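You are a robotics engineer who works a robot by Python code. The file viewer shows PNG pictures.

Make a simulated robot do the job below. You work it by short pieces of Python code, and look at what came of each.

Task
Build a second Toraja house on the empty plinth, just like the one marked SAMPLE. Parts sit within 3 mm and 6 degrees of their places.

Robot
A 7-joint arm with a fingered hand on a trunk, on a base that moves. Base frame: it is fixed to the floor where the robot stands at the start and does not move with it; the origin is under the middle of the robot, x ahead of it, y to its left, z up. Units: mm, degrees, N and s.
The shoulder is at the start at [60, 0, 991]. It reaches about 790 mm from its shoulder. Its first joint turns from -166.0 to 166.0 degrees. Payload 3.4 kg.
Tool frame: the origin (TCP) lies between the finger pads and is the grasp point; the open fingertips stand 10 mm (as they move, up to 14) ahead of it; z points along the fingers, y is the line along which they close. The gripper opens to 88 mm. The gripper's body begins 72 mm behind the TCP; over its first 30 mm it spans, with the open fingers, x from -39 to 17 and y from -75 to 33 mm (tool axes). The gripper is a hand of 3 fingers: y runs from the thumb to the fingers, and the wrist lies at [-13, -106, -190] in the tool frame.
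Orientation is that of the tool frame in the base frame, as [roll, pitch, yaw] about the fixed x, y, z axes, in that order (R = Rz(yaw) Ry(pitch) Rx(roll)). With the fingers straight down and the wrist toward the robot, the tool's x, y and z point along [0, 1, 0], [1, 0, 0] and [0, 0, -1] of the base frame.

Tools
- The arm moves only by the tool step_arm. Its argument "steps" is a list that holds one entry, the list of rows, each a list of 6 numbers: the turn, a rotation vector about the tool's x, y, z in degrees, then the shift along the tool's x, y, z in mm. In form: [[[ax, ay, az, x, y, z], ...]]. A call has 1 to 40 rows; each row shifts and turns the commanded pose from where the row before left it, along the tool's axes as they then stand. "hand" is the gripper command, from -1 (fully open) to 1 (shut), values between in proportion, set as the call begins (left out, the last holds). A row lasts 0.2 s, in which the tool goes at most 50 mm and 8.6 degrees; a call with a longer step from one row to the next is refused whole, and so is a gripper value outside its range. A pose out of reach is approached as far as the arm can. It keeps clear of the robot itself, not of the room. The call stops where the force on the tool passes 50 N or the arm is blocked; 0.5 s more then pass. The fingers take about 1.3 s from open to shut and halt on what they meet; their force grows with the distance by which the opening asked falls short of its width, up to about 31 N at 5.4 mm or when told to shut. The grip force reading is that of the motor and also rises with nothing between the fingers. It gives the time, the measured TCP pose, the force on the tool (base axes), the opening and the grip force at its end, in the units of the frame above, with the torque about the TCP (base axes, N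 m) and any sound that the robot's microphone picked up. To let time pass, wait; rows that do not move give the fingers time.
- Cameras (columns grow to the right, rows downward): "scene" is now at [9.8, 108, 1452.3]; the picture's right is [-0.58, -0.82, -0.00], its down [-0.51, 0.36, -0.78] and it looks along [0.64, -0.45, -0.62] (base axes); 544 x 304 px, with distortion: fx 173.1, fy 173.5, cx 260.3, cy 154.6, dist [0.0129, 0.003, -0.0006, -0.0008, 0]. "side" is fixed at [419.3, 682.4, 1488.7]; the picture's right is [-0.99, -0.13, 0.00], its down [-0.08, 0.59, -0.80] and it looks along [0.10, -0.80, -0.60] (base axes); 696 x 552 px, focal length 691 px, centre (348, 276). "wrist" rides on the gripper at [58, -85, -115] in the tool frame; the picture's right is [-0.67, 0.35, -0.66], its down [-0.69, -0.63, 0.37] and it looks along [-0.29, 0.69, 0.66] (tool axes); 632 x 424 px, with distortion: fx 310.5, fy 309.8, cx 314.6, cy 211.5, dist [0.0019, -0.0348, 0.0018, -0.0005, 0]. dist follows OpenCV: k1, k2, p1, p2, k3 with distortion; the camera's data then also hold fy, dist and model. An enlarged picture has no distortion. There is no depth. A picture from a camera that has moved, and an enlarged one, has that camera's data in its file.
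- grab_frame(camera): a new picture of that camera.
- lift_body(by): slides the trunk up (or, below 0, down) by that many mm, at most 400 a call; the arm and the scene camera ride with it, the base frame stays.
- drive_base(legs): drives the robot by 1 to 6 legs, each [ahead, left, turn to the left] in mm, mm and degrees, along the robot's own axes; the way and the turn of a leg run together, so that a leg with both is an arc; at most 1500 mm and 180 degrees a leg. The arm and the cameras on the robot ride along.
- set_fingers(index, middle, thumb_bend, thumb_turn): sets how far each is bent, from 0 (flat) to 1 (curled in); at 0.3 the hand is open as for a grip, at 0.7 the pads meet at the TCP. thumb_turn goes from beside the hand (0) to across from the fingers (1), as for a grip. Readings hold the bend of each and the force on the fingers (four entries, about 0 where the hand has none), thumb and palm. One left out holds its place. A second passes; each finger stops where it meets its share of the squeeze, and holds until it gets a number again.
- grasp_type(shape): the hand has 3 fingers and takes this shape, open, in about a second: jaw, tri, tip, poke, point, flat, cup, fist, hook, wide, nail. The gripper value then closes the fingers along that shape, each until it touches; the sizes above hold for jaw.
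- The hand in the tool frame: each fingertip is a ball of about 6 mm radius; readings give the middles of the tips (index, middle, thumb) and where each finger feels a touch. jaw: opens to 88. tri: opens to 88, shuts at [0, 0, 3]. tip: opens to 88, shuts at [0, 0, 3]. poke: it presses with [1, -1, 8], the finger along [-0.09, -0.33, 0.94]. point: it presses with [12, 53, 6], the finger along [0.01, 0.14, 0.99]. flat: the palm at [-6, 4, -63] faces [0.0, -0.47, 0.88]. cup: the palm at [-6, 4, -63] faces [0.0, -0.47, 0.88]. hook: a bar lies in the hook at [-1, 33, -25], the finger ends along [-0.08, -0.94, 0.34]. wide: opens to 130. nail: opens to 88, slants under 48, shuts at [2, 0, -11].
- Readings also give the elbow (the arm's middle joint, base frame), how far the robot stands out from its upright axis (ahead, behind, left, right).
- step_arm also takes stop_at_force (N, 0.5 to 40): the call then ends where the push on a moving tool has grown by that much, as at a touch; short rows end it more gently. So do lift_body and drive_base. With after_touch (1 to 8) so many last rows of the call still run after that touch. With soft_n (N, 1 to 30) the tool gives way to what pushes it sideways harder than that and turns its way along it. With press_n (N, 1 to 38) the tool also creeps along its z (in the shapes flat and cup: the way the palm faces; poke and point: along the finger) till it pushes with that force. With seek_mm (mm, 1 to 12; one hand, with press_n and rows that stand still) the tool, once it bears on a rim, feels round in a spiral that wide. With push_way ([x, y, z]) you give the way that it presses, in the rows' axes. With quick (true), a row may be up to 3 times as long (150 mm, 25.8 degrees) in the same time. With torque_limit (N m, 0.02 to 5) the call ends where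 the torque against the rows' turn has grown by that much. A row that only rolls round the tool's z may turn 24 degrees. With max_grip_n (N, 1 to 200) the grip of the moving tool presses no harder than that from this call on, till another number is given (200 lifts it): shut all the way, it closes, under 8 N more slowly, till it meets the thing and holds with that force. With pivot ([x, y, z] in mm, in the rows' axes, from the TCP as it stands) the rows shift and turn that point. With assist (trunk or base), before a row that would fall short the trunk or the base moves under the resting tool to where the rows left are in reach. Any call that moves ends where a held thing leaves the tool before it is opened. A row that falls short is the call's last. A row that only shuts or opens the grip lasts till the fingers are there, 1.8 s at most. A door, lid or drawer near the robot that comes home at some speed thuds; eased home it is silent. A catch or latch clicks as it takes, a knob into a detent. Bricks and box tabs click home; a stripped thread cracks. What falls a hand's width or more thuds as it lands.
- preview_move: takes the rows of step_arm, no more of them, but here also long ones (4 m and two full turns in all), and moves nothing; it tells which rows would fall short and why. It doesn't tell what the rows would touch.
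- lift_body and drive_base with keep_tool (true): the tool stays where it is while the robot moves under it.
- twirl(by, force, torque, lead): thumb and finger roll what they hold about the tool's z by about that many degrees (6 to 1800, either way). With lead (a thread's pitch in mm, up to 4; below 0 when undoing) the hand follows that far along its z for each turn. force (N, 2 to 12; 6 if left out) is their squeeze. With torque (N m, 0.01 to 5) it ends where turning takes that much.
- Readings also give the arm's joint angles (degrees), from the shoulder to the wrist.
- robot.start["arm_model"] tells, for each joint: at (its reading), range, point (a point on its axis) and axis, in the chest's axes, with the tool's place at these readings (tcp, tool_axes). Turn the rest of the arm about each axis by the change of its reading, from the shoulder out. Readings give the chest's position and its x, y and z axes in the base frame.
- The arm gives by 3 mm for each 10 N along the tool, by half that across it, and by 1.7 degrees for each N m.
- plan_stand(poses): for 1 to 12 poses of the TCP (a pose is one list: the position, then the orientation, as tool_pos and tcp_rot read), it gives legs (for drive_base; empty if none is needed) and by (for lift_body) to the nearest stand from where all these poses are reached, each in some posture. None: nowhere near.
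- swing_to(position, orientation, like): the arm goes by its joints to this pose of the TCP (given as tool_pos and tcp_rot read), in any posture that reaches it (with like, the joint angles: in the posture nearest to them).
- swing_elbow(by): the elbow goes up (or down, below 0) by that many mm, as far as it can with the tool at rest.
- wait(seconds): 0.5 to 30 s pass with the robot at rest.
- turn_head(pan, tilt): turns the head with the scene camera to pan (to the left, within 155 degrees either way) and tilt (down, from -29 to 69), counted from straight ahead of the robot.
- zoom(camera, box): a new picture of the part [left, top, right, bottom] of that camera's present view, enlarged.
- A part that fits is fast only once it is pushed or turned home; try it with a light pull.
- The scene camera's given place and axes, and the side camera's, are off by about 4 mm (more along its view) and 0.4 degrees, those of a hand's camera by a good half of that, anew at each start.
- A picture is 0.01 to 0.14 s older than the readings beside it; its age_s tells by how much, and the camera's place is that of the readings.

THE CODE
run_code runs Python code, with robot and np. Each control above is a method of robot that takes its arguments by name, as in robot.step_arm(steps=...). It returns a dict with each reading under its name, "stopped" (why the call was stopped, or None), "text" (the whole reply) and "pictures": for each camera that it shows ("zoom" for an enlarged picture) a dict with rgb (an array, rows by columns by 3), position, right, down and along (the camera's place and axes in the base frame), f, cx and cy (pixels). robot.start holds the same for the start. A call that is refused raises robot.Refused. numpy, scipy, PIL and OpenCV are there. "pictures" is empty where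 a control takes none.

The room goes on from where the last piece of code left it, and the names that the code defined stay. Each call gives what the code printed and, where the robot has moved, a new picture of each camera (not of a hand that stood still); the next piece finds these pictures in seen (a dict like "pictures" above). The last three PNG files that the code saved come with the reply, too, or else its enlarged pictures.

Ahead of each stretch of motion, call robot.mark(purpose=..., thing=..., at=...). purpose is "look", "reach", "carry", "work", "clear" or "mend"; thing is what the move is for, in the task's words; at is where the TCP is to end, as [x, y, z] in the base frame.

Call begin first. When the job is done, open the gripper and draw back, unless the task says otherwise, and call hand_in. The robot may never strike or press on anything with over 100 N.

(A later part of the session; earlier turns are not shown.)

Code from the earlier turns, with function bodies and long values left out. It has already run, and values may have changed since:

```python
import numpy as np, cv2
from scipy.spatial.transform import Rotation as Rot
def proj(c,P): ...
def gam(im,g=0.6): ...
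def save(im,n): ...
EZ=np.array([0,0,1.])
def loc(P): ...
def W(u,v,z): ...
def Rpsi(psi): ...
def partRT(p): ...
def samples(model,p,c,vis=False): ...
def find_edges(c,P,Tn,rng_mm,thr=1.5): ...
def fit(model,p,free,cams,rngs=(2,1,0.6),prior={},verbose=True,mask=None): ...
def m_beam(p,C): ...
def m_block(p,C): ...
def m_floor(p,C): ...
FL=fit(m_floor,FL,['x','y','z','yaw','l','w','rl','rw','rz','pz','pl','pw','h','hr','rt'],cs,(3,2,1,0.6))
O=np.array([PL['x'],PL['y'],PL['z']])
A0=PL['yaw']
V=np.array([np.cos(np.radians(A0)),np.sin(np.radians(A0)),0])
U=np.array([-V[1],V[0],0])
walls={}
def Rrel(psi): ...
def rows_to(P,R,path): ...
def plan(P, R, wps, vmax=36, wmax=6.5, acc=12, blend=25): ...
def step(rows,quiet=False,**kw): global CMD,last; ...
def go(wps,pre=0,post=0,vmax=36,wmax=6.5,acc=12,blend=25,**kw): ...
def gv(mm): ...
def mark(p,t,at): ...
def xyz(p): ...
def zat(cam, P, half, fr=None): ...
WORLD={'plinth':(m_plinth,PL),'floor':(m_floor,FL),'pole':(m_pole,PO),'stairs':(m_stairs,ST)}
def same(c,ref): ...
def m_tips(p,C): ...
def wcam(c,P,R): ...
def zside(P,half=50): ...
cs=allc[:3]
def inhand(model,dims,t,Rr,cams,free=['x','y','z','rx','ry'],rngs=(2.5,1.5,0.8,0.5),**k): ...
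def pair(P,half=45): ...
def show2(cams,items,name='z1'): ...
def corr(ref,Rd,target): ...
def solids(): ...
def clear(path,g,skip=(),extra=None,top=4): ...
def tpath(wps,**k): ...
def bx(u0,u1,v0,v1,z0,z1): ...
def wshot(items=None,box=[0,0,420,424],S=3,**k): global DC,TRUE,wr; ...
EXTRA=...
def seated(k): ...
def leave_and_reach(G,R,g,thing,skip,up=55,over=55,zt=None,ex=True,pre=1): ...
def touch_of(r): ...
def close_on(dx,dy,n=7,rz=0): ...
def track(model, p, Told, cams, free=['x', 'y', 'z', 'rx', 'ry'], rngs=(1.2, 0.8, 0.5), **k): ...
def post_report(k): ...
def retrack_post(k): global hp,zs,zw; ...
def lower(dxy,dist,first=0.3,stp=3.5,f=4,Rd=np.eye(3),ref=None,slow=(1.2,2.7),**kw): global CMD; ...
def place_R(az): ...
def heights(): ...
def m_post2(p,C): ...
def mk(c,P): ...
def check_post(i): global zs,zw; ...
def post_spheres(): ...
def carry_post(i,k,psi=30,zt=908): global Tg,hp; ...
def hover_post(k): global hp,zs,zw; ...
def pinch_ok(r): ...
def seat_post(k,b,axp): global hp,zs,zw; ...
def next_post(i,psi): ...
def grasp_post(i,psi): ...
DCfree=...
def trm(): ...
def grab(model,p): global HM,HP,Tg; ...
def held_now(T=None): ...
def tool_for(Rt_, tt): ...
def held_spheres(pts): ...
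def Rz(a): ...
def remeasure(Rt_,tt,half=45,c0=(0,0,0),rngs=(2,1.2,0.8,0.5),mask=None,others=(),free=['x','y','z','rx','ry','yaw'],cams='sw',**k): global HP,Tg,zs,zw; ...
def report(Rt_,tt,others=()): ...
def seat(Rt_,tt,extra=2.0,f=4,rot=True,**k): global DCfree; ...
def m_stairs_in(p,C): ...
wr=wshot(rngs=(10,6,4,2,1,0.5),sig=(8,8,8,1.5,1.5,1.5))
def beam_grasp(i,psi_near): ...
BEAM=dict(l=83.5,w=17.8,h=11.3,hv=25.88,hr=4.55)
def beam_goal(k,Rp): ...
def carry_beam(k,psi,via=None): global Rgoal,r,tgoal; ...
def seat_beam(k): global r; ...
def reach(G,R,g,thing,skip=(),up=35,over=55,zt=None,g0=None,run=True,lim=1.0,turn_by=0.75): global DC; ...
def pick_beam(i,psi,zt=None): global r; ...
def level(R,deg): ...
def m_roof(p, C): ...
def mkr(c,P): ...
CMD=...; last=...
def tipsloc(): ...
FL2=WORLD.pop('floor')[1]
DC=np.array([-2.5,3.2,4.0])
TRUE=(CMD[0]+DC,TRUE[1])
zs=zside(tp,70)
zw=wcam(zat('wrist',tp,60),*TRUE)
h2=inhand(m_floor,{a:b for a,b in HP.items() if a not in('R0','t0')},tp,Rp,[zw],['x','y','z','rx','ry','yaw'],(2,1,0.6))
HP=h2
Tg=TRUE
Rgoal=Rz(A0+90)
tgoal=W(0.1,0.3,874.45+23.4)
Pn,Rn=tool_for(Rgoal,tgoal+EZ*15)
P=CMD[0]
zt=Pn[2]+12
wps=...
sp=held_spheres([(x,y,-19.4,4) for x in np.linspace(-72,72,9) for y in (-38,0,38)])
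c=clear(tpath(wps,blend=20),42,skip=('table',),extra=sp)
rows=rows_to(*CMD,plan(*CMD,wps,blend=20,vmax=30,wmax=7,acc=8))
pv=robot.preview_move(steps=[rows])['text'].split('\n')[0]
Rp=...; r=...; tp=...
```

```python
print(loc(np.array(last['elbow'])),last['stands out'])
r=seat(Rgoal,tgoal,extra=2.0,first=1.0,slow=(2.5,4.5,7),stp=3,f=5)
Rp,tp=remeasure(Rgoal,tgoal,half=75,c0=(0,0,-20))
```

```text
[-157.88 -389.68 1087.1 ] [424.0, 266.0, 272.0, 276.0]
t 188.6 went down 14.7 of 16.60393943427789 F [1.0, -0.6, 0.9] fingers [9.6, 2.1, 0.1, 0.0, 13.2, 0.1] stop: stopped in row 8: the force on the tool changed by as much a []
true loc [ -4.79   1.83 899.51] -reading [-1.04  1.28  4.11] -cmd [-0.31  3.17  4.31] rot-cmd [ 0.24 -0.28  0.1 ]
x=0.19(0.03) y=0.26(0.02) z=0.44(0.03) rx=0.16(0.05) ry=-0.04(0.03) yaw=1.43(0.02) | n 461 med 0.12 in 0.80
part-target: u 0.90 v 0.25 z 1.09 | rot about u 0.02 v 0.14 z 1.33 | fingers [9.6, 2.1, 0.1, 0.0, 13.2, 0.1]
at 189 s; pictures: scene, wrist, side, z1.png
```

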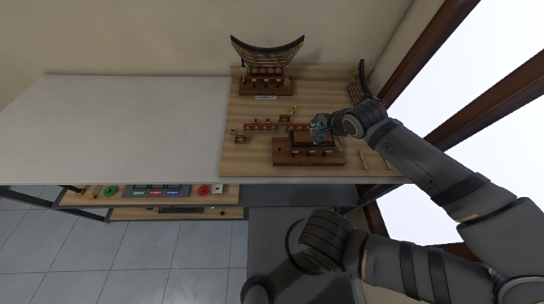

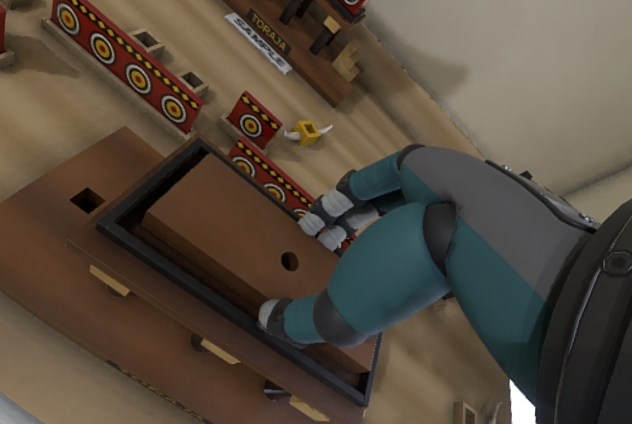

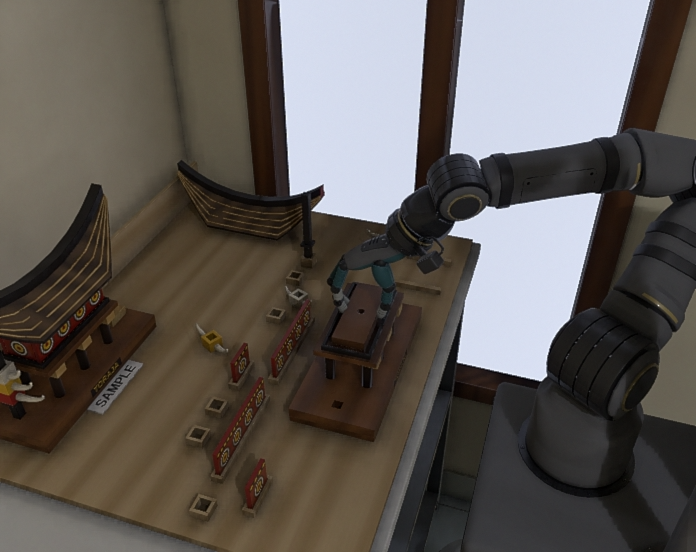

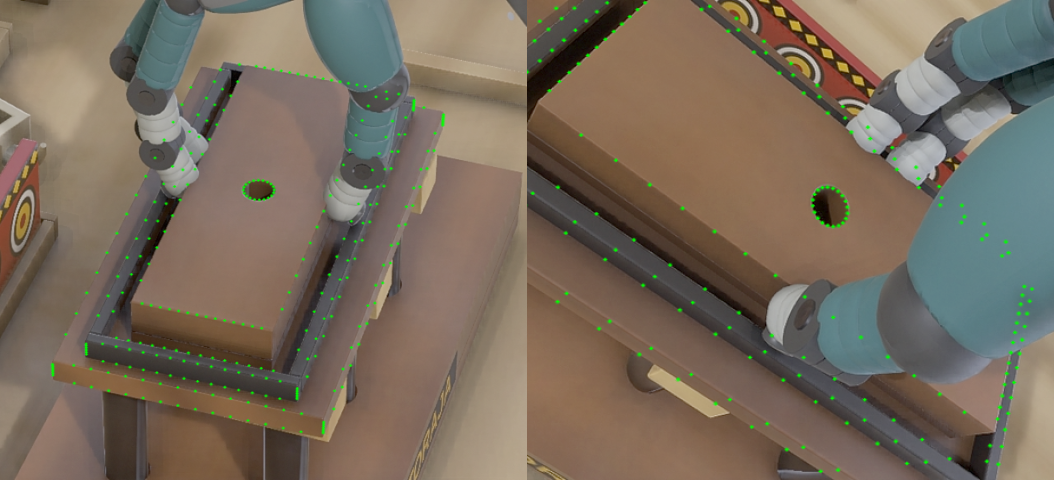

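```python
sf=dict(FL); m=W(143.98,378.28,899); sf.update(x=m[0],y=m[1],z=899,yaw=A0+90)
def mks(c,P):
    l=(P-O)@np.c_[U,V]; return (P[:,2]<891.5)&((l[:,1]<350)|((l[:,0]>210)&(c is cs[0])))
sf=fit(m_floor,sf,['x','y','z','yaw'],[cs[0],cs[1]],(1.5,1,0.6),mask=mks); print('sample floor',loc(xyz(sf)),sf['yaw']-A0)
sb=dict(BEAM); m=W(143.98+54.8,378.28,874.6); sb.update(x=m[0],y=m[1],z=874.6,yaw=A0)
sb=fit(m_beam,sb,['z'],[cs[0],cs[1]],(1.5,1,0.6),mask=lambda c,P:((P-O)@V<339)&(P[:,2]<872))
zs2=zside(W(30,-38,875),30); zw2=same(zat('wrist',W(10,-41,872),40),wr); zc=zat('scene',W(0,-30,870),70)
save(gam(zs2['rgb']),'z1'); save(np.vstack([gam(zw2['rgb'])[:,:544],gam(zc['rgb'])]),'z2')
```

```text
x=887.39(0.09) y=41.01(0.10) z=899.40(0.11) yaw=78.96(0.03) | n 264 med 0.17 in 0.76
sample floor [144.38 378.   899.4 ] 90.21247614780648
z=874.58(0.05) | n 35 med 0.03 in 0.86
at 189 s; pictures: z1.png, z2.png
```

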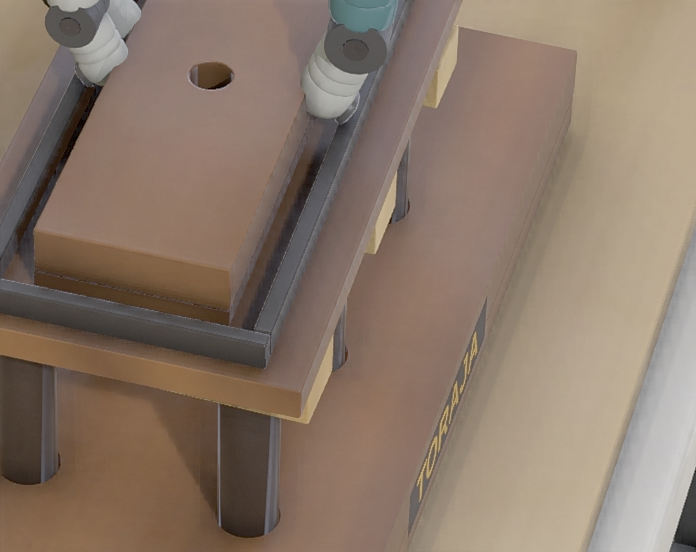

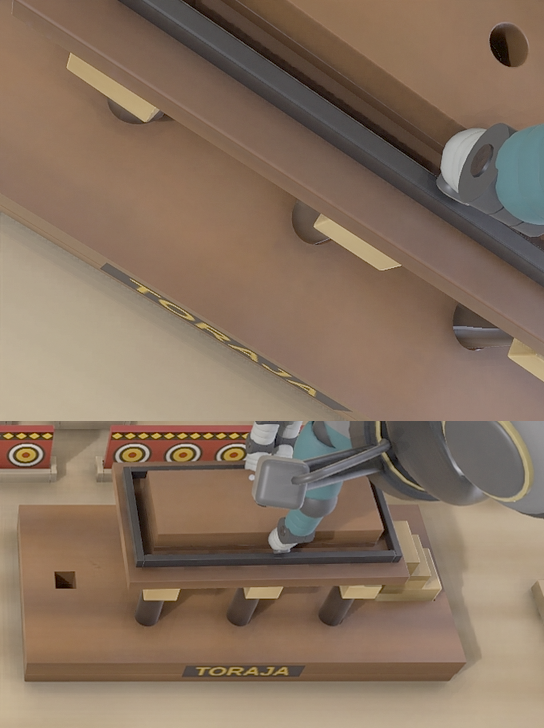

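```python
Pn,Rn=corr(tp,Rz(-1.3),tp-0.7*U-0.3*V)
r=step(rows_to(*CMD,[((Pn+CMD[0])/2,Rz(-0.65)@CMD[1]),(Pn,Rn)]),stop_at_force=6)
Rp,tp=remeasure(Rgoal,W(0,0,899.0),half=75,c0=(0,0,-20))
```

```text
t 189.5 pos [489.3, -35.3, 896.1] loc [ -8.11   2.44 896.1 ] rot [179.7, -6.0, 77.6] F [0.4, 0.0, 0.9] gap 38.1 grip 13.0 stop: None err [0.2  0.42 0.9 ] [ 0.19 -0.42  0.37]
   > touch: [[5.6, 21.3, 3.1], [-9.6, 21.7, 3.0], [-0.3, -23.3, 2.6]]
   > joints allow a turn about the tool's z of: [200.0, -200.0]
true loc [ -5.68   1.09 899.75] -reading [-0.84  2.65  3.65] -cmd [-0.64  3.07  4.55] rot-cmd [ 0.2  -0.36  0.38]
x=0.41(0.03) y=-0.25(0.02) z=-0.00(0.03) rx=0.10(0.05) ry=0.02(0.02) yaw=-0.95(0.02) | n 465 med 0.12 in 0.85
part-target: u 0.54 v 0.16 z 0.17 | rot about u 0.05 v 0.10 z -0.64 | fingers [10.3, 2.0, 0.1, 0.1, 12.3, 0.0]
at 190 s; pictures: scene, wrist, side, z1.png
```

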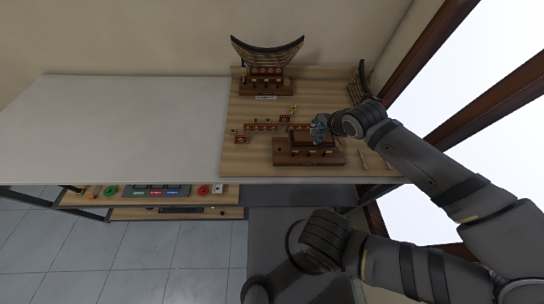

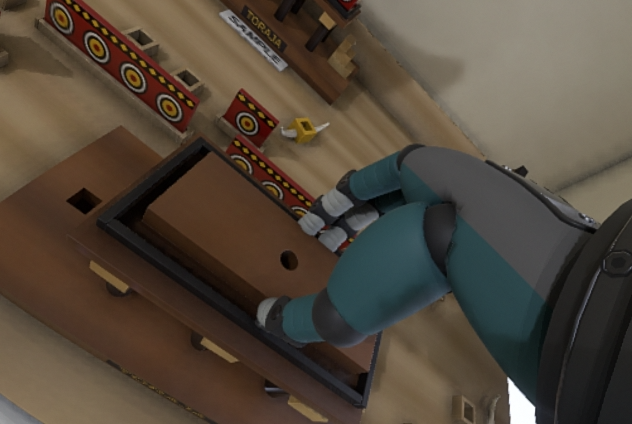

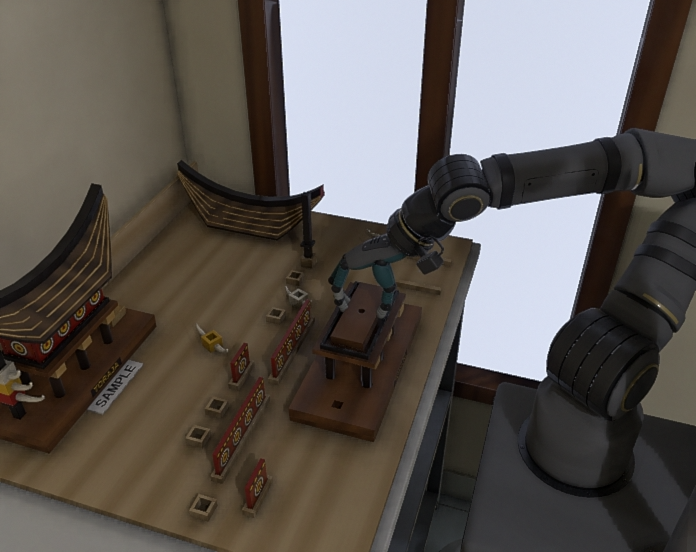

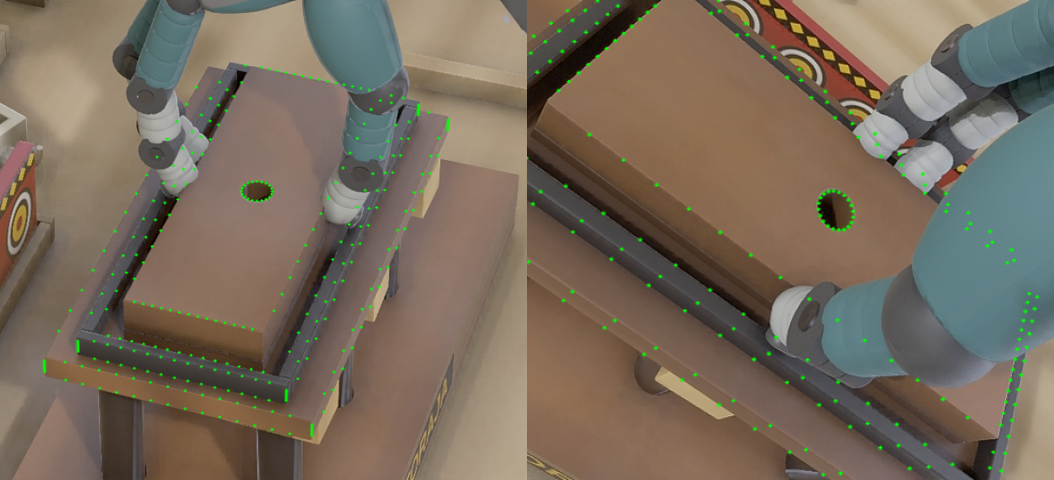

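```python
FH=dict(FL); FH.update(x=tp[0],y=tp[1],z=899.05,yaw=A0+90-0.64); WORLD['house']=(m_floor,FH)
WL={'L':dict(l=133.7,w=5.8,h=44.9,n=16,bot=True),'S':dict(l=43.2,w=5.8,h=44.9,n=10,bot=True)}
def wall_grasp(n):
    w=walls[n]; R=Rpsi(w['yaw']-90); return np.array([w['x'],w['y'],840.7-12])-R@np.array([-1.0,-1.3,3]),R
G,R=wall_grasp('LW1')
P=CMD[0]; mark('clear','floor',P+20*EZ)
r=step(rows_to(*CMD,[(P+d*EZ,CMD[1]) for d in (0,1.5,8,20)]),hand=gv(48))
DC=DCfree.copy(); P=CMD[0]; Gc=G-DC
wps=[(P+12*EZ+V*25,None),(np.r_[Gc[:2],P[2]+2]-V*6,R),(Gc+25*EZ,R),(Gc,R)]
c=clear(tpath(wps,blend=20),26,skip=('stLW1',))
if c>3:
    mark('reach','long wall',Gc); r=go(wps,blend=20,hand=gv(24),acc=10)
    wshot(); print('wall in tool',TRUE[1].T@(xyz(walls['LW1'])-12*EZ-TRUE[0]),r['fingertips'],r['joint angles'])
    zs,zw=pair(G,60); show2([zs,zw],[(m_block,walls['LW1']),(m_tips,trm())])
```

```text
t 191.8 pos [490.0, -32.9, 917.6] loc [ -5.62   2.66 917.6 ] rot [179.7, -6.0, 77.5] F [-0.6, -0.2, -0.5] gap 47.9 grip 0.0 stop: None err [0.9  2.82 2.4 ] [ 0.19 -0.42  0.27]
   > joints allow a turn about the tool's z of: [190.0, -190.0]
clear: LW1 8.8 (22/24 s44), house 13.4 (0/24 s29), B1 21.4 (23/24 s34), plinth 22.2 (23/24 s42)
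t 194.0 pos [593.4, -46.3, 828.6] loc [  1.4  106.68 828.6 ] rot [179.9, 0.0, 78.8] F [-0.4, 0.2, -0.1] gap 25.2 grip 0.0 stop: None err [0.11 2.67 0.45] [-0.02 -0.1  -0.07]
   > joints allow a turn about the tool's z of: [150.0, -190.0]
cam d [ 0.08  0.07 -1.8   0.25 -0.1   0.04] sd [0.08 0.06 0.03 0.02 0.02 0.01] n 570 med 0.09 in 0.89
true loc [  2.13 104.78 832.9 ] -reading [-1.72  1.09  4.3 ] -cmd [-1.61  3.76  4.75] rot-cmd [ 0.14 -0.24  0.1 ]
wall in tool [-2.04 -0.43  4.07] [[5.2, 17.7, 2.9], [-9.0, 18.5, 2.7], [0.1, -19.2, 3.2]] [-89.2, -25.3, -86.8, 125.8, -55.7, 26.1, 38.7]
at 194 s; pictures: scene, wrist, side, z1.png
```

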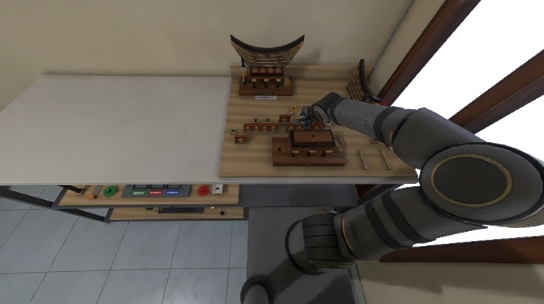

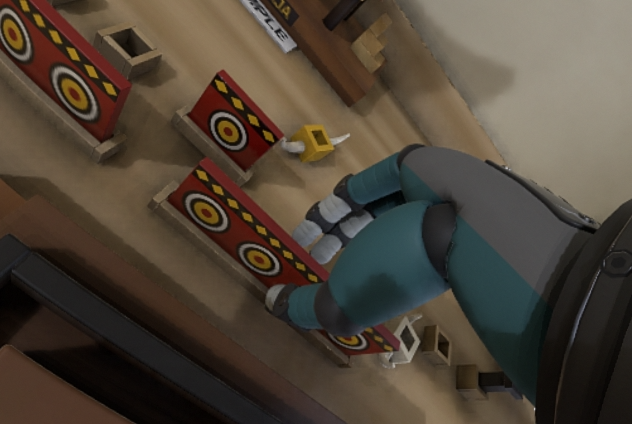

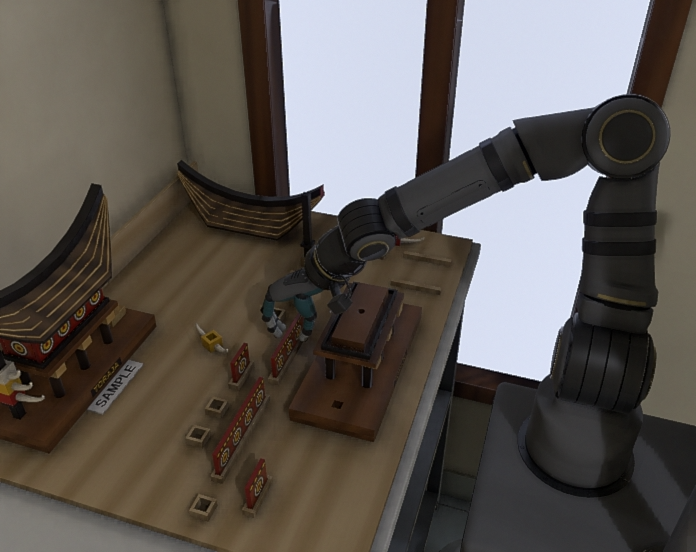

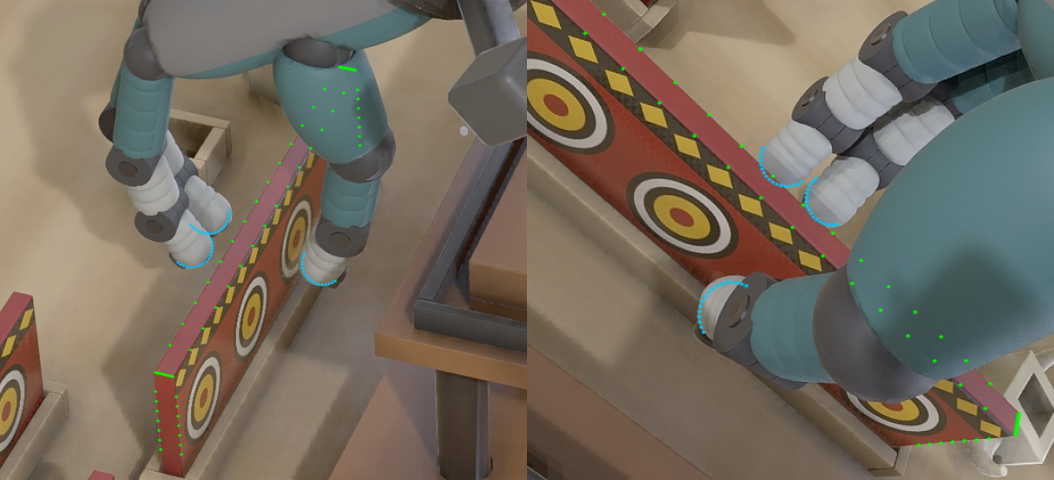

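```python
def m_wall(p,C):
    E,S=m_block(p,C)
    if p.get('rings'):
        s=1 if C[1]>0 else -1; t=np.arange(16)*np.pi/8
        for xc in ([0] if p['l']<60 else np.array([-1.5,-.5,.5,1.5])*p['sp']):
            for rr in (p['r1'],p['r2']): E.append((np.c_[xc+rr*np.cos(t),s*p['w']/2+0*t,-p['zc']+rr*np.sin(t)],np.c_[-np.sin(t),0*t,np.cos(t)]))
    return E,S
w=dict(walls['LW1']); w.update(WL['L'],bot=False,rings=True,sp=33.5,r1=8.2,r2=10.8,zc=22.6)
w=fit(m_wall,w,['x','y','z','sp','r1','r2','zc'],[zs,zw,cs[2]],(0.9,0.6,0.5),mask=lambda c,P:P[:,2]>806)
RING={k:w[k] for k in ('sp','r1','r2','zc')}
def groove(side,out=0.0):
    Rh,th=partRT(FH); z=-15.9+44.9
    if side in('far','near'): s=-1 if side=='far' else 1; return Rh,th+Rh@np.array([0,s*(25.3+out),z])
    s=1 if side=='left' else -1
    return Rh@Rz(90),th+Rh@np.array([s*(64.35+out),0,z])
def hold_wall(n):
    global r
    r=close_on(0,0,7); tc=touch_of(r)
    if not(tc and tc[2] is not None and (tc[0] is not None or tc[1] is not None)): return False
    WORLD.pop(n); w=dict(walls[n]); w.update(WL[n[0]],**RING); w['z']=840.7; grab(m_wall,w); return True
def wall_measure(half=75):
    global HP,Tg,zs,zw,FH
    wshot(verbose=False); Rp,tp=held_now(); zs,zw=pair(tp-25*EZ,half); d={a:b for a,b in HP.items() if a not in('R0','t0')}
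    d['rings']=False; h=inhand(m_wall,d,tp,Rp,[zs,zw],['x','y','z','rx','ry','yaw'],WRNG,verbose=False)
    h['rings']=True; HP=fit(m_wall,h,['x','y','z','rx','ry','yaw'],[zs,zw],(0.9,0.6,0.5)); Tg=TRUE
    return report(Rgoal,tgoal,[(m_floor,FH)])
def carry_wall(n,side,psi,out=5,up=11):
    global Rgoal,tgoal,r,WRNG
    R0_,tgoal=groove(side,0.15); th=groove(side,out)[1]
    Rgoal=min([R0_,R0_@Rz(180)],key=lambda Rg_:np.linalg.norm(tool_for(Rg_,tgoal)[1]-Rrel(psi)))
    Pn,Rn=tool_for(Rgoal,th+EZ*up); P=CMD[0]; zt=Pn[2]+ZUP
    wps=[(P+25*EZ,CMD[1]),(np.r_[(P*.95+Pn*.05)[:2],zt-15],None),(np.r_[(P*.6+Pn*.4)[:2],zt],None),(np.r_[Pn[:2],zt],Rn),(Pn,Rn)]
    L=WL[n[0]]['l']/2-3; sp=held_spheres([(x,0,z,3) for x in np.linspace(-L,L,9) for z in (-42,-22)])
    c=clear(tpath(wps,blend=14),8,skip=('table','st'+n),extra=sp)
    rows=rows_to(*CMD,plan(*CMD,wps,blend=14,wmax=7.5,acc=10)); pv=robot.preview_move(steps=[rows])['text'].split('\n')[0]; print(len(rows),pv)
    if c<CLIM or 'every row' not in pv: print('NOT RUN'); return False
    mark('carry','wall',Pn-up*EZ); r=step(rows,max_grip_n=10); print(r['fingertips'],r['joint angles'])
    WRNG=(4,2.5,1.5,1); wall_measure(); return True
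ZUP=14; CLIM=0.5
if hold_wall('LW1'): carry_wall('LW1','far',0)
```

```text
x=590.89(0.01) y=-47.22(0.01) z=840.85(0.02) sp=33.57(0.01) r1=8.69(0.02) r2=11.07(0.02) zc=22.52(0.03) | n 529 med 0.06 in 0.91
t 195.7 pos [593.3, -46.3, 828.4] loc [  1.38 106.59 828.4 ] rot [179.9, 0.0, 78.8] F [-0.4, 0.6, 0.6] gap 2.6 grip 7.1 stop: None err [0.01 2.67 0.25] [-0.02 -0.1  -0.07]
   > mean force: [0.07, -0.15, -0.03]
   > touch: [[5.2, 4.6, 3.7], [-9.7, 3.8, 3.0], [-0.8, -2.1, 2.4]]
   > joints allow a turn about the tool's z of: [150.0, -190.0]
[[4.8, 8.1, 3.2], [-9.3, 8.6, 3.3], [0.3, -6.7, 1.7]] [3.6, 2.2, 0.0, 0.0, 5.8, 0.1]
clear: house 3.8 (22/23 s81), B2 19.5 (22/23 s81), B1 19.7 (22/23 s73), B0 19.9 (22/23 s67)
9 every row is in reach
t 198.0 pos [520.2, -32.7, 929.1] loc [  0.46  32.24 929.1 ] rot [179.8, 0.0, 78.5] F [-0.9, -0.9, -0.4] gap 2.6 grip 9.6 stop: None err [-0.64  1.77  2.6 ] [-0.04 -0.2   0.39]
   > touch: [[4.3, 3.9, 3.1], [-9.1, 3.5, 2.5], [0.4, -2.2, 2.1]]
   > joints allow a turn about the tool's z of: [170.0, -150.0]
[[4.1, 6.4, 3.2], [-9.3, 8.6, 3.3], [0.3, -6.7, 1.7]] [-61.7, -44.2, -48.1, 129.5, -51.5, 52.1, 34.5]
true loc [  1.11  31.54 931.27] -reading [-0.56  0.77  2.17] -cmd [-1.19  2.54  4.77] rot-cmd [ 0.01 -0.23  0.28]
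x=-0.78(0.03) y=-0.95(0.04) z=0.59(0.03) rx=2.01(0.07) ry=-1.74(0.03) yaw=-1.35(0.02) | n 384 med 0.07 in 0.88
part-target: u -1.93 v 6.45 z 11.62 | rot about u 1.96 v 1.66 z -1.15 | fingers [6.4, 3.2, 0.0, 0.1, 9.4, 0.0]
at 198 s; pictures: scene, wrist, side, z1.png
```

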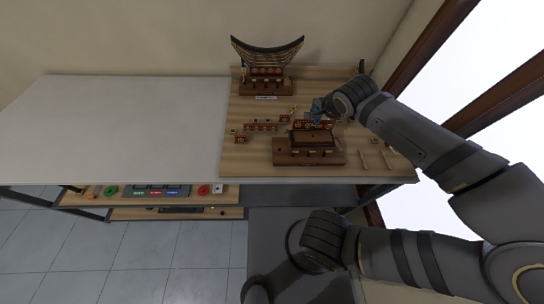

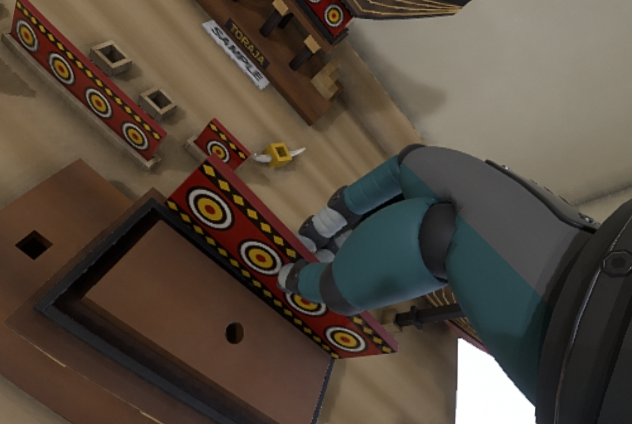

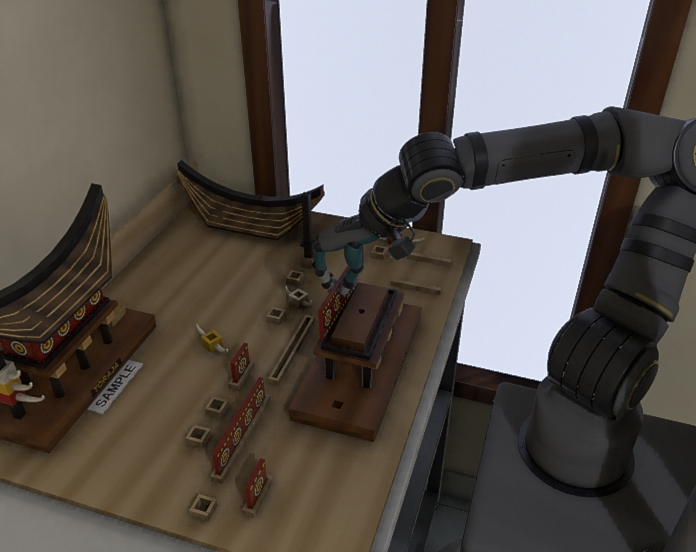

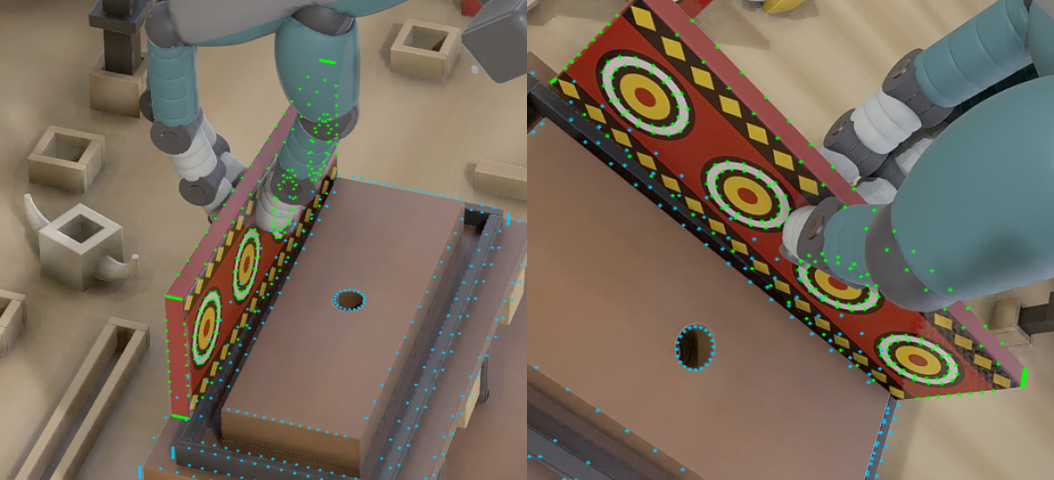

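```python
def refit_house(cams):
    global FH,Rgoal,tgoal
    FH=fit(m_floor,FH,['x','y','yaw'],cams,(1.2,0.7,0.5)); WORLD['house']=(m_floor,FH); print('house',loc(xyz(FH)),FH['yaw']-A0-90)
def regoal(side,out=0.15):
    global Rgoal,tgoal
    R0_,tgoal=groove(side,out); Rgoal=min([R0_,R0_@Rz(180)],key=lambda R_:np.linalg.norm(R_-Rgoal))
def square_wall(side,up=8.6,out=0.15):
    global r,WRNG
    regoal(side,out); Pn,Rn=tool_for(Rgoal,tgoal+EZ*up)
    r=go([(Pn,Rn)],vmax=5,acc=4,wmax=2); WRNG=(1.2,0.8); return wall_measure()
refit_house([zs,zw]); Rp,tp=square_wall('far')
```

```text
x=489.07(0.02) y=-26.09(0.03) yaw=79.56(0.03) | n 358 med 0.16 in 0.82
house [  0.88   0.41 899.05] 0.8064147977418372
t 199.2 pos [516.2, -28.5, 924.0] loc [  3.8   27.49 924.  ] rot [177.9, 1.4, 80.6] F [-0.4, 0.7, -0.1] gap 2.6 grip 9.9 stop: None err [0.76 2.2  0.61] [ 0.23 -0.18 -0.07]
   > touch: [[3.1, 4.5, 2.5], [-8.1, 3.9, 2.8], [-0.2, -1.7, 1.8]]
   > joints allow a turn about the tool's z of: [190.0, -180.0]
true loc [  4.51  25.98 927.61] -reading [-1.35  0.99  3.61] -cmd [-0.59  3.19  4.23] rot-cmd [ 0.23 -0.02  0.  ]
x=-0.06(0.03) y=0.18(0.04) z=0.14(0.03) rx=-0.06(0.07) ry=-0.26(0.03) yaw=0.14(0.02) | n 369 med 0.09 in 0.86
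part-target: u 0.66 v 0.31 z 8.18 | rot about u 0.18 v 0.43 z -0.14 | fingers [6.4, 3.2, 0.0, 0.0, 9.6, 0.0]
at 199 s; pictures: scene, wrist, side, z1.png
```

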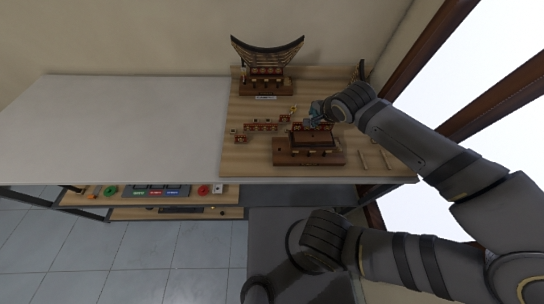

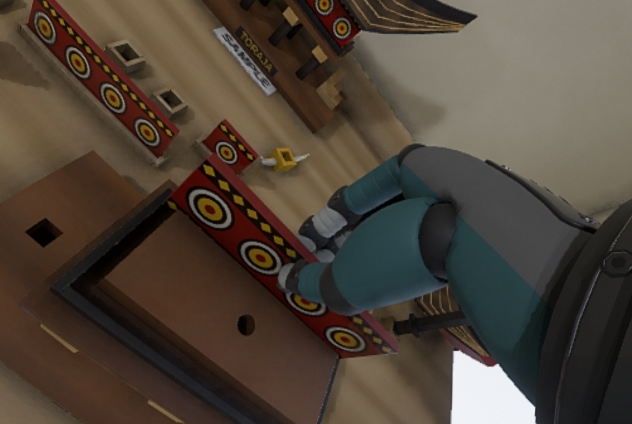

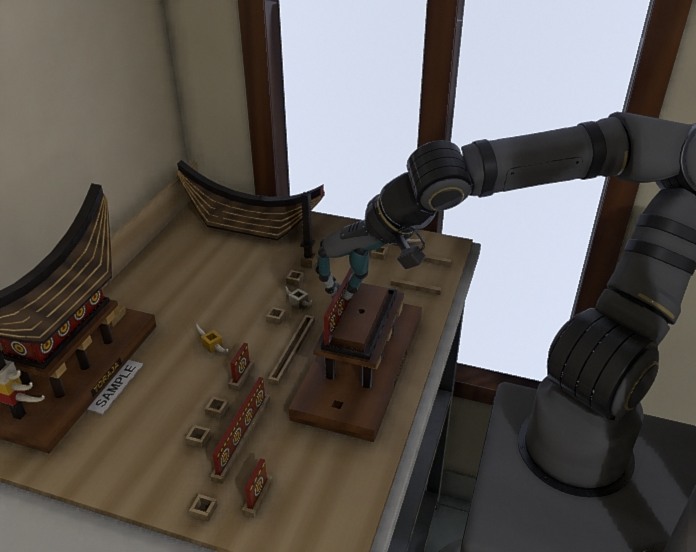

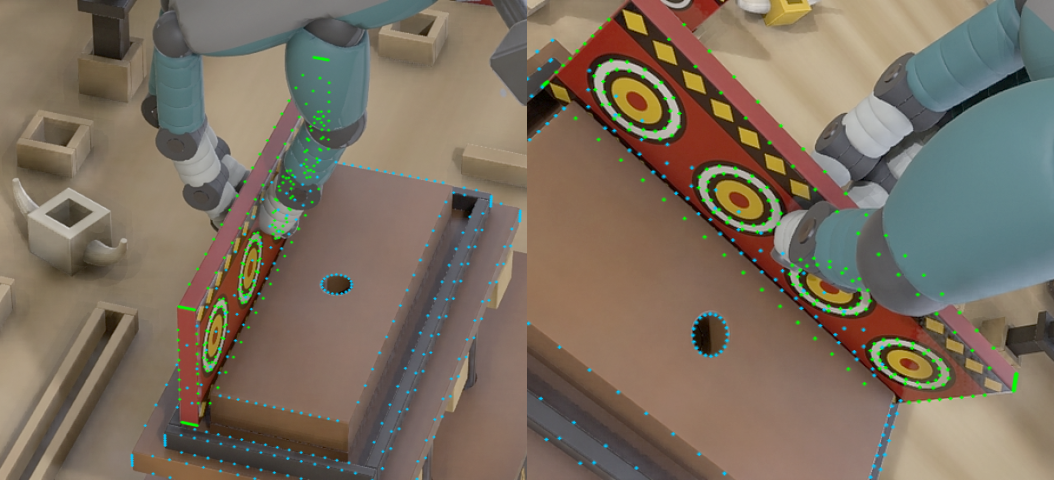

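```python
def seat_wall(side,key):
    global r,WRNG
    regoal(side,0.0); r=seat(Rgoal,tgoal,extra=1.8,first=0.2,slow=(1.2,2.7),stp=3,f=4)
    WRNG=(1.5,0.8); Rp,tp=wall_measure(); refit_house([zs,zw]); regoal(side,0)
    ok=abs(tp[2]-tgoal[2])<0.9 and Rp[2,2]>0.999
    if ok:
        w={k:v for k,v in HP.items() if k not in('R0','t0')}; w.update(x=tp[0],y=tp[1],z=tp[2],rx=0,ry=0,yaw=np.degrees(np.arctan2(Rp[1,0],Rp[0,0])),rings=False); EXTRA[key]=(m_wall,w)
    return ok
print(seat_wall('far','Wfar'))
```

```text
t 200.7 went down 7.0 of 9.984782133008526 F [-0.8, 0.0, 3.5] fingers [5.8, 3.7, 0.0, 0.0, 9.6, 0.1] stop:  []
true loc [  4.15  25.41 919.26] -reading [-0.87  0.85  2.26] -cmd [-0.65  3.57  5.88] rot-cmd [ 0.14  0.02 -0.13]
x=-0.22(0.04) y=0.27(0.04) z=0.76(0.04) rx=-0.59(0.08) ry=-0.33(0.03) yaw=0.33(0.03) | n 362 med 0.11 in 0.81
part-target: u 0.16 v -0.40 z 0.62 | rot about u -0.56 v 0.25 z 0.20 | fingers [5.8, 3.7, 0.0, 0.0, 9.6, 0.1]
x=489.07(0.02) y=-26.08(0.03) yaw=79.58(0.03) | n 398 med 0.15 in 0.79
house [  0.89   0.41 899.05] 0.8245842080405765
True
at 201 s; pictures: scene, wrist, side, z1.png
```

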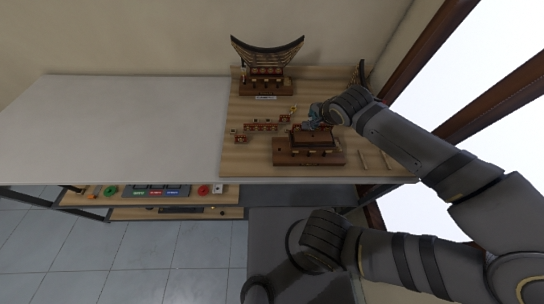

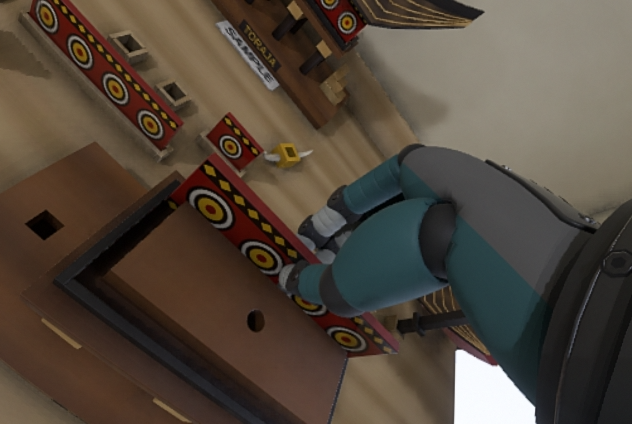

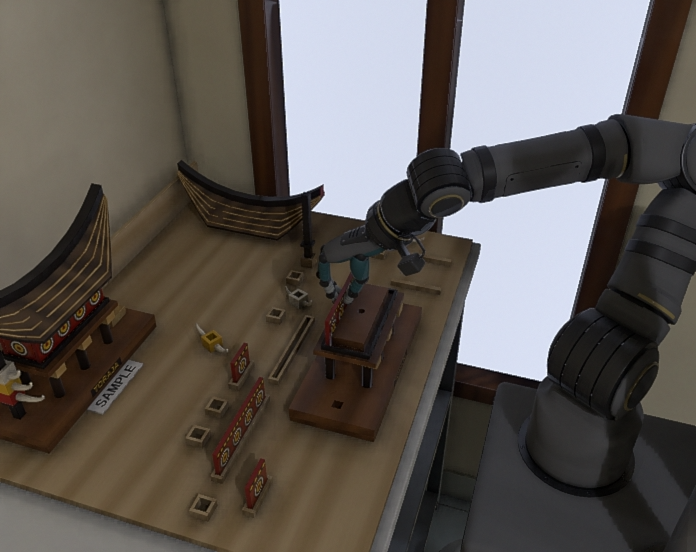

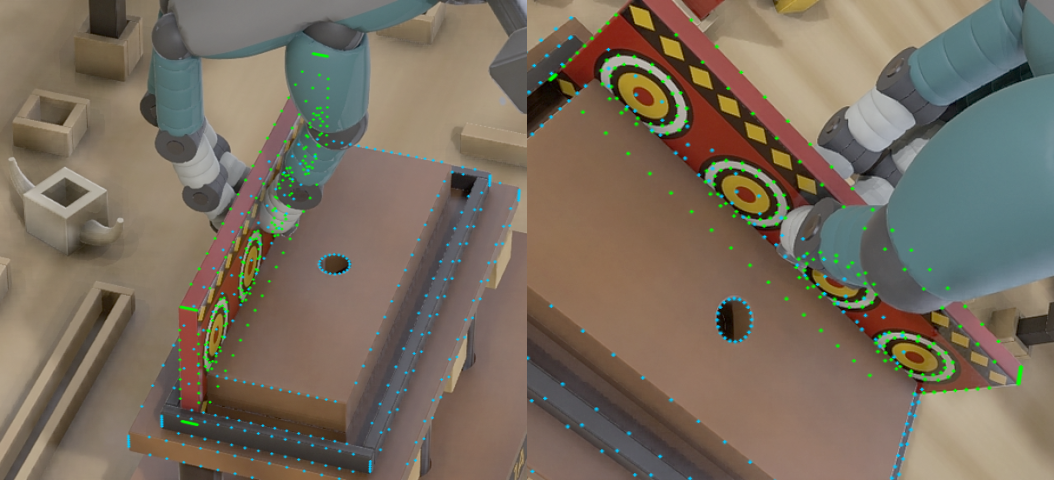

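```python
def fetch_wall(n,up=28,over=40,zt=None):
    global r,zs,zw
    G,R=wall_grasp(n); G=G-R@np.array([0,1.6,0])
    r=reach(G,R,24,'wall',skip=('st'+n,),up=up,over=over,zt=zt)
    if not r: return False
    wshot(); q=TRUE[1].T@(xyz(walls[n])-12*EZ-TRUE[0]); print('wall in tool',q,r['joint angles'])
    if abs(q[0]+1)>3 or abs(q[1]-0.3)>2 or abs(q[2]-3)>2.5: return False
    return hold_wall(n)
ZUP=50
if fetch_wall('LW2'): carry_wall('LW2','near',0)
```

```text
clear: Wfar 7.9 (6/35 s44), LW2 8.6 (33/35 s14), house 17.2 (0/35 s44), st2 24.9 (34/35 s14)
13 every row is in reach
t 204.9 pos [625.0, 121.6, 828.4] loc [172.24 104.93 828.4 ] rot [-179.8, -0.1, 79.0] F [0.5, -0.6, 0.3] gap 23.3 grip 0.1 stop: None err [0.22 2.97 0.93] [0.14 0.18 0.12]
   > joints allow a turn about the tool's z of: [140.0, -10.0]
cam d [ 0.26  1.43 -0.07  0.16  0.1   0.12] sd [0.08 0.07 0.04 0.02 0.03 0.02] n 434 med 0.09 in 0.92
true loc [171.3  103.62 831.62] -reading [-1.47 -0.67  3.22] -cmd [-1.24  2.3   4.15] rot-cmd [ 0.17 -0.04  0.11]
wall in tool [-0.01  0.76  2.84] [-77.2, 9.8, -56.2, 119.9, -15.6, 21.0, 36.5]
t 206.4 pos [625.1, 121.6, 828.2] loc [172.26 105.02 828.2 ] rot [-179.8, 0.0, 79.0] F [-0.1, -0.7, 0.6] gap 4.6 grip 7.3 stop: None err [0.32 2.97 0.73] [0.04 0.2  0.12]
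   > mean force: [0.07, 0.0, 0.06]
   > touch: [[4.3, 1.9, 3.5], [-9.2, 2.3, 3.6], [-0.4, -3.1, 1.8]]
   > joints allow a turn about the tool's z of: [140.0, -10.0]
[[5.5, 5.9, 3.5], [-8.7, 6.2, 2.7], [-0.2, -8.8, 2.9]] [3.3, 2.7, 0.1, 0.1, 5.8, 0.0]
clear: house 3.8 (47/48 s81), Wfar 15.4 (31/48 s73), B2 19.5 (47/48 s81), B1 19.7 (47/48 s73)
14 every row is in reach
t 209.9 pos [459.9, -21.2, 926.7] loc [ -0.02 -29.15 926.7 ] rot [-180.0, -0.1, 79.6] F [0.6, -0.1, -0.4] gap 2.4 grip 10.0 stop: None err [0.14 1.55 0.88] [ 0.1  -0.02  0.02]
   > touch: [[5.1, 1.9, 3.0], [-8.5, 1.1, 2.7], [0.2, -4.9, 2.1]]
   > joints allow a turn about the tool's z of: [180.0, -190.0]
[[4.7, 4.1, 3.0], [-10.5, 5.0, 2.6], [-0.2, -8.8, 2.9]] [-58.0, -61.0, -38.8, 139.5, -54.6, 63.5, 37.3]
true loc [  1.13 -30.43 929.78] -reading [-1.04  1.37  3.08] -cmd [-0.89  2.92  3.96] rot-cmd [ 0.17 -0.09  0.02]
x=-1.25(0.04) y=0.24(0.05) z=-1.70(0.07) rx=-0.89(0.10) ry=-3.25(0.05) yaw=0.45(0.03) | n 326 med 0.20 in 0.65
part-target: u -0.64 v -4.86 z 9.10 | rot about u -0.88 v 3.27 z 0.33 | fingers [5.0, 3.3, 0.0, 0.0, 8.2, 0.1]
at 210 s; pictures: scene, wrist, side, z1.png
```

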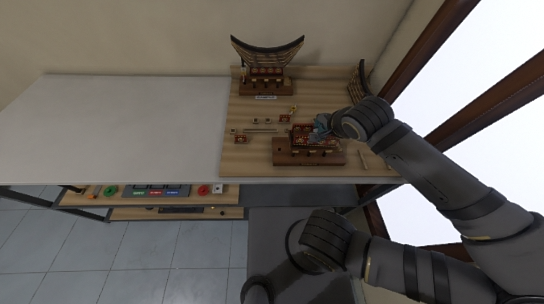

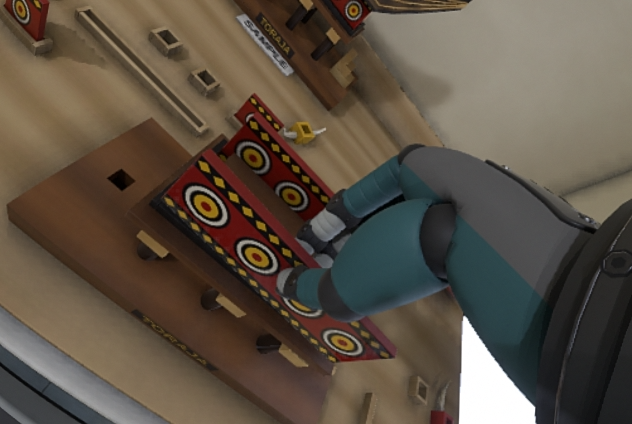

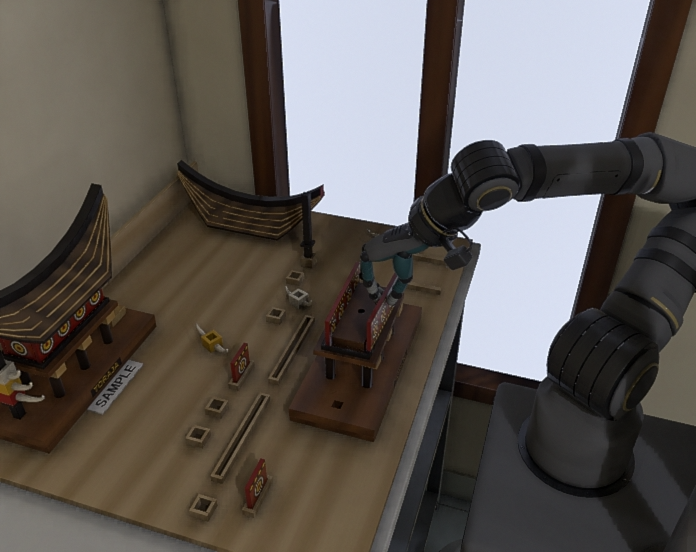

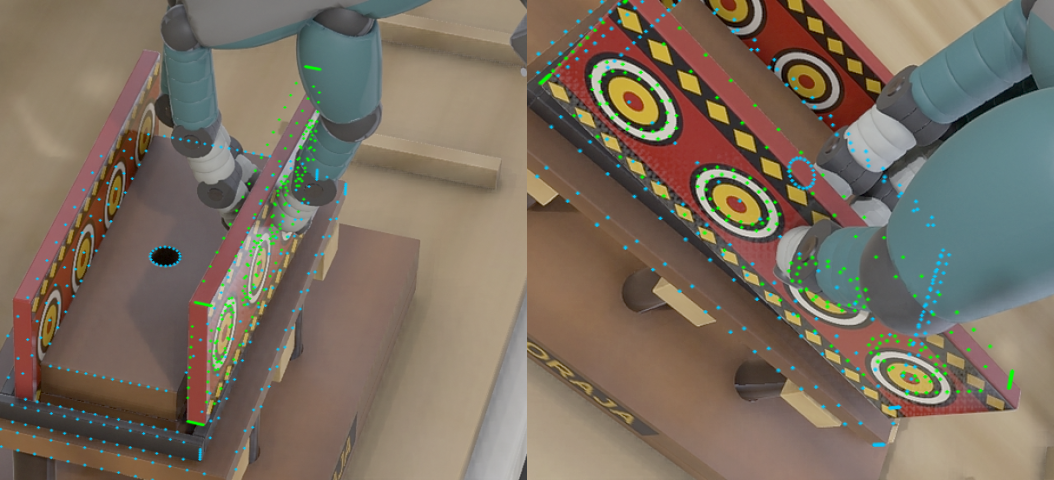

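```python
def score(model,p,cams,mask=None):
    s=0
    for c in cams:
        P,Tn,v=samples(model,p,c,True); m,nv,ok,ppm=find_edges(c,P,Tn,0.5,thr=2.0); ok&=v
        if mask: ok&=mask(c,P)
        e=((proj(c,P)-m)*nv).sum(1)/max(ppm,3); s+=(np.exp(-0.5*(e/0.2)**2)*ok).sum()
    return s
def multi(model,d,tp,Rp,cams,n=10,st=1.2,sr=1.8,c0=(0,0,0),rngs=(2,1.2,0.7),mask=None):
    rs=np.random.RandomState(0); out=[]; c0=np.array(c0,float)
    for i in range(n):
        Rd=Rot.from_rotvec(np.radians(rs.randn(3)*sr*(i>0))).as_matrix(); t2=tp+Rp@c0-Rp@Rd@c0+rs.randn(3)*st*(i>0)
        h=inhand(model,d,t2,Rp@Rd,cams,['x','y','z','rx','ry','yaw'],rngs,verbose=False,mask=mask); out.append((score(model,h,cams,mask),h))
    out.sort(key=lambda a:-a[0]); print('scores',[int(a[0]) for a in out])
    return fit(model,out[0][1],['x','y','z','rx','ry','yaw'],cams,(0.7,0.5),mask=mask)
def wall_fit(tp,Rp,n):
    global HP,Tg
    d={a:b for a,b in HP.items() if a not in('R0','t0')}; d['rings']=True
    HP=multi(m_wall,d,tp,Rp,[zs,zw],n,c0=(0,0,-12),rngs=(2,1.2,0.7) if n>3 else (1.0,0.7)); Tg=TRUE
    return report(Rgoal,tgoal,[(m_floor,FH)])
def wall_measure(half=75):
    global zs,zw
    wshot(verbose=False); Rp,tp=held_now(); zs,zw=pair(tp-25*EZ,half if HP['l']>60 else 48)
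    return wall_fit(tp,Rp,12 if WRNG[0]>2 else 3)
Rp,tp=wall_fit(groove('near',5)[1]+11*EZ-V*1.5,Rgoal,14)
```

```text
scores [276, 210, 193, 190, 187, 177, 167, 162, 160, 157, 153, 147, 141, 130]
x=0.53(0.04) y=-1.27(0.04) z=0.74(0.04) rx=2.24(0.06) ry=-0.72(0.04) yaw=-1.54(0.02) | n 379 med 0.07 in 0.85
part-target: u 0.10 v -7.42 z 11.28 | rot about u 1.04 v 1.43 z -2.96 | fingers [5.0, 3.3, 0.0, 0.0, 8.2, 0.1]
at 210 s; pictures: z1.png
```

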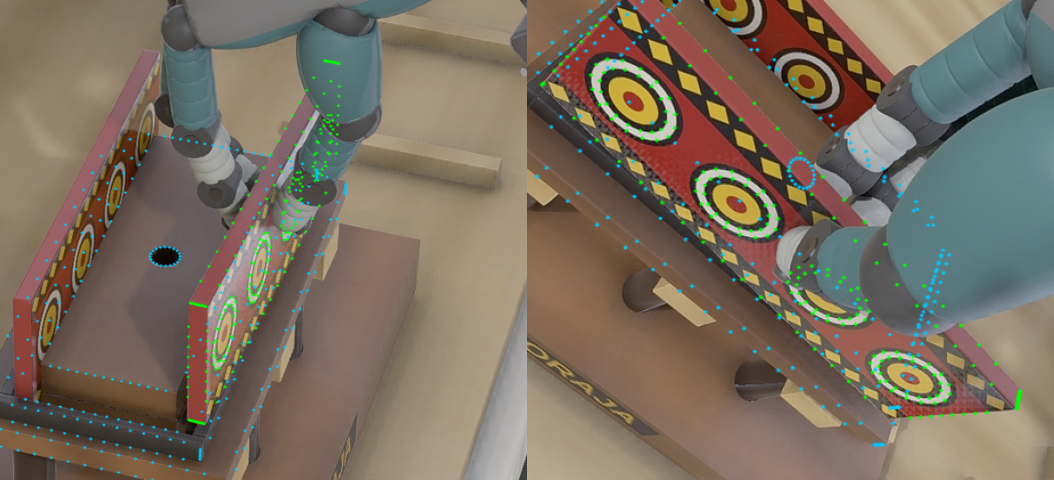

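```python
def groove(side,out=0.0):
    Rh,th=partRT(FH); z=29.55
    if side in('far','near'): s=-1 if side=='far' else 1; return Rh,th+Rh@np.array([0,s*(25.3+out),z])
    s=1 if side=='left' else -1
    return Rh@Rz(90),th+Rh@np.array([s*(64.35+out),SWOFF,z])
SWOFF=0
def good(Rp,tp,tol=1.2,rt=0.8):
    return np.linalg.norm((tp-tgoal)[:2])<tol and np.degrees(Rot.from_matrix(Rp@Rgoal.T).magnitude())<rt
refit_house([zs,zw]); Rp,tp=square_wall('near',up=8.4)
if good(Rp,tp): print(seat_wall('near','Wnear'))
```

```text
x=488.96(0.02) y=-26.41(0.02) yaw=79.58(0.02) | n 406 med 0.15 in 0.66
house [  0.54   0.37 899.05] 0.8283945850964471
t 211.0 pos [467.0, -22.7, 924.6] loc [ -0.11 -21.89 924.6 ] rot [178.9, 1.5, 82.5] F [-0.1, -0.7, -0.7] gap 2.5 grip 9.7 stop: None err [-0.03  2.09  1.08] [-0.04 -0.11 -0.03]
   > touch: [[4.8, 2.1, 2.4], [-8.0, 0.9, 2.6], [-0.9, -4.9, 2.3]]
   > joints allow a turn about the tool's z of: [180.0, -190.0]
true loc [  0.06 -22.89 927.52] -reading [-0.95  0.36  2.92] -cmd [-0.98  2.45  4.  ] rot-cmd [ 0.02 -0.13  0.15]
scores [289, 200, 195]
x=0.24(0.03) y=-0.03(0.03) z=0.05(0.04) rx=-0.11(0.06) ry=0.81(0.04) yaw=0.42(0.02) | n 407 med 0.09 in 0.79
part-target: u -0.22 v 0.03 z 8.49 | rot about u -0.21 v -0.95 z 0.55 | fingers [4.9, 3.7, 0.0, 0.0, 8.7, 0.1]
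at 211 s; pictures: scene, wrist, side, z1.png
```

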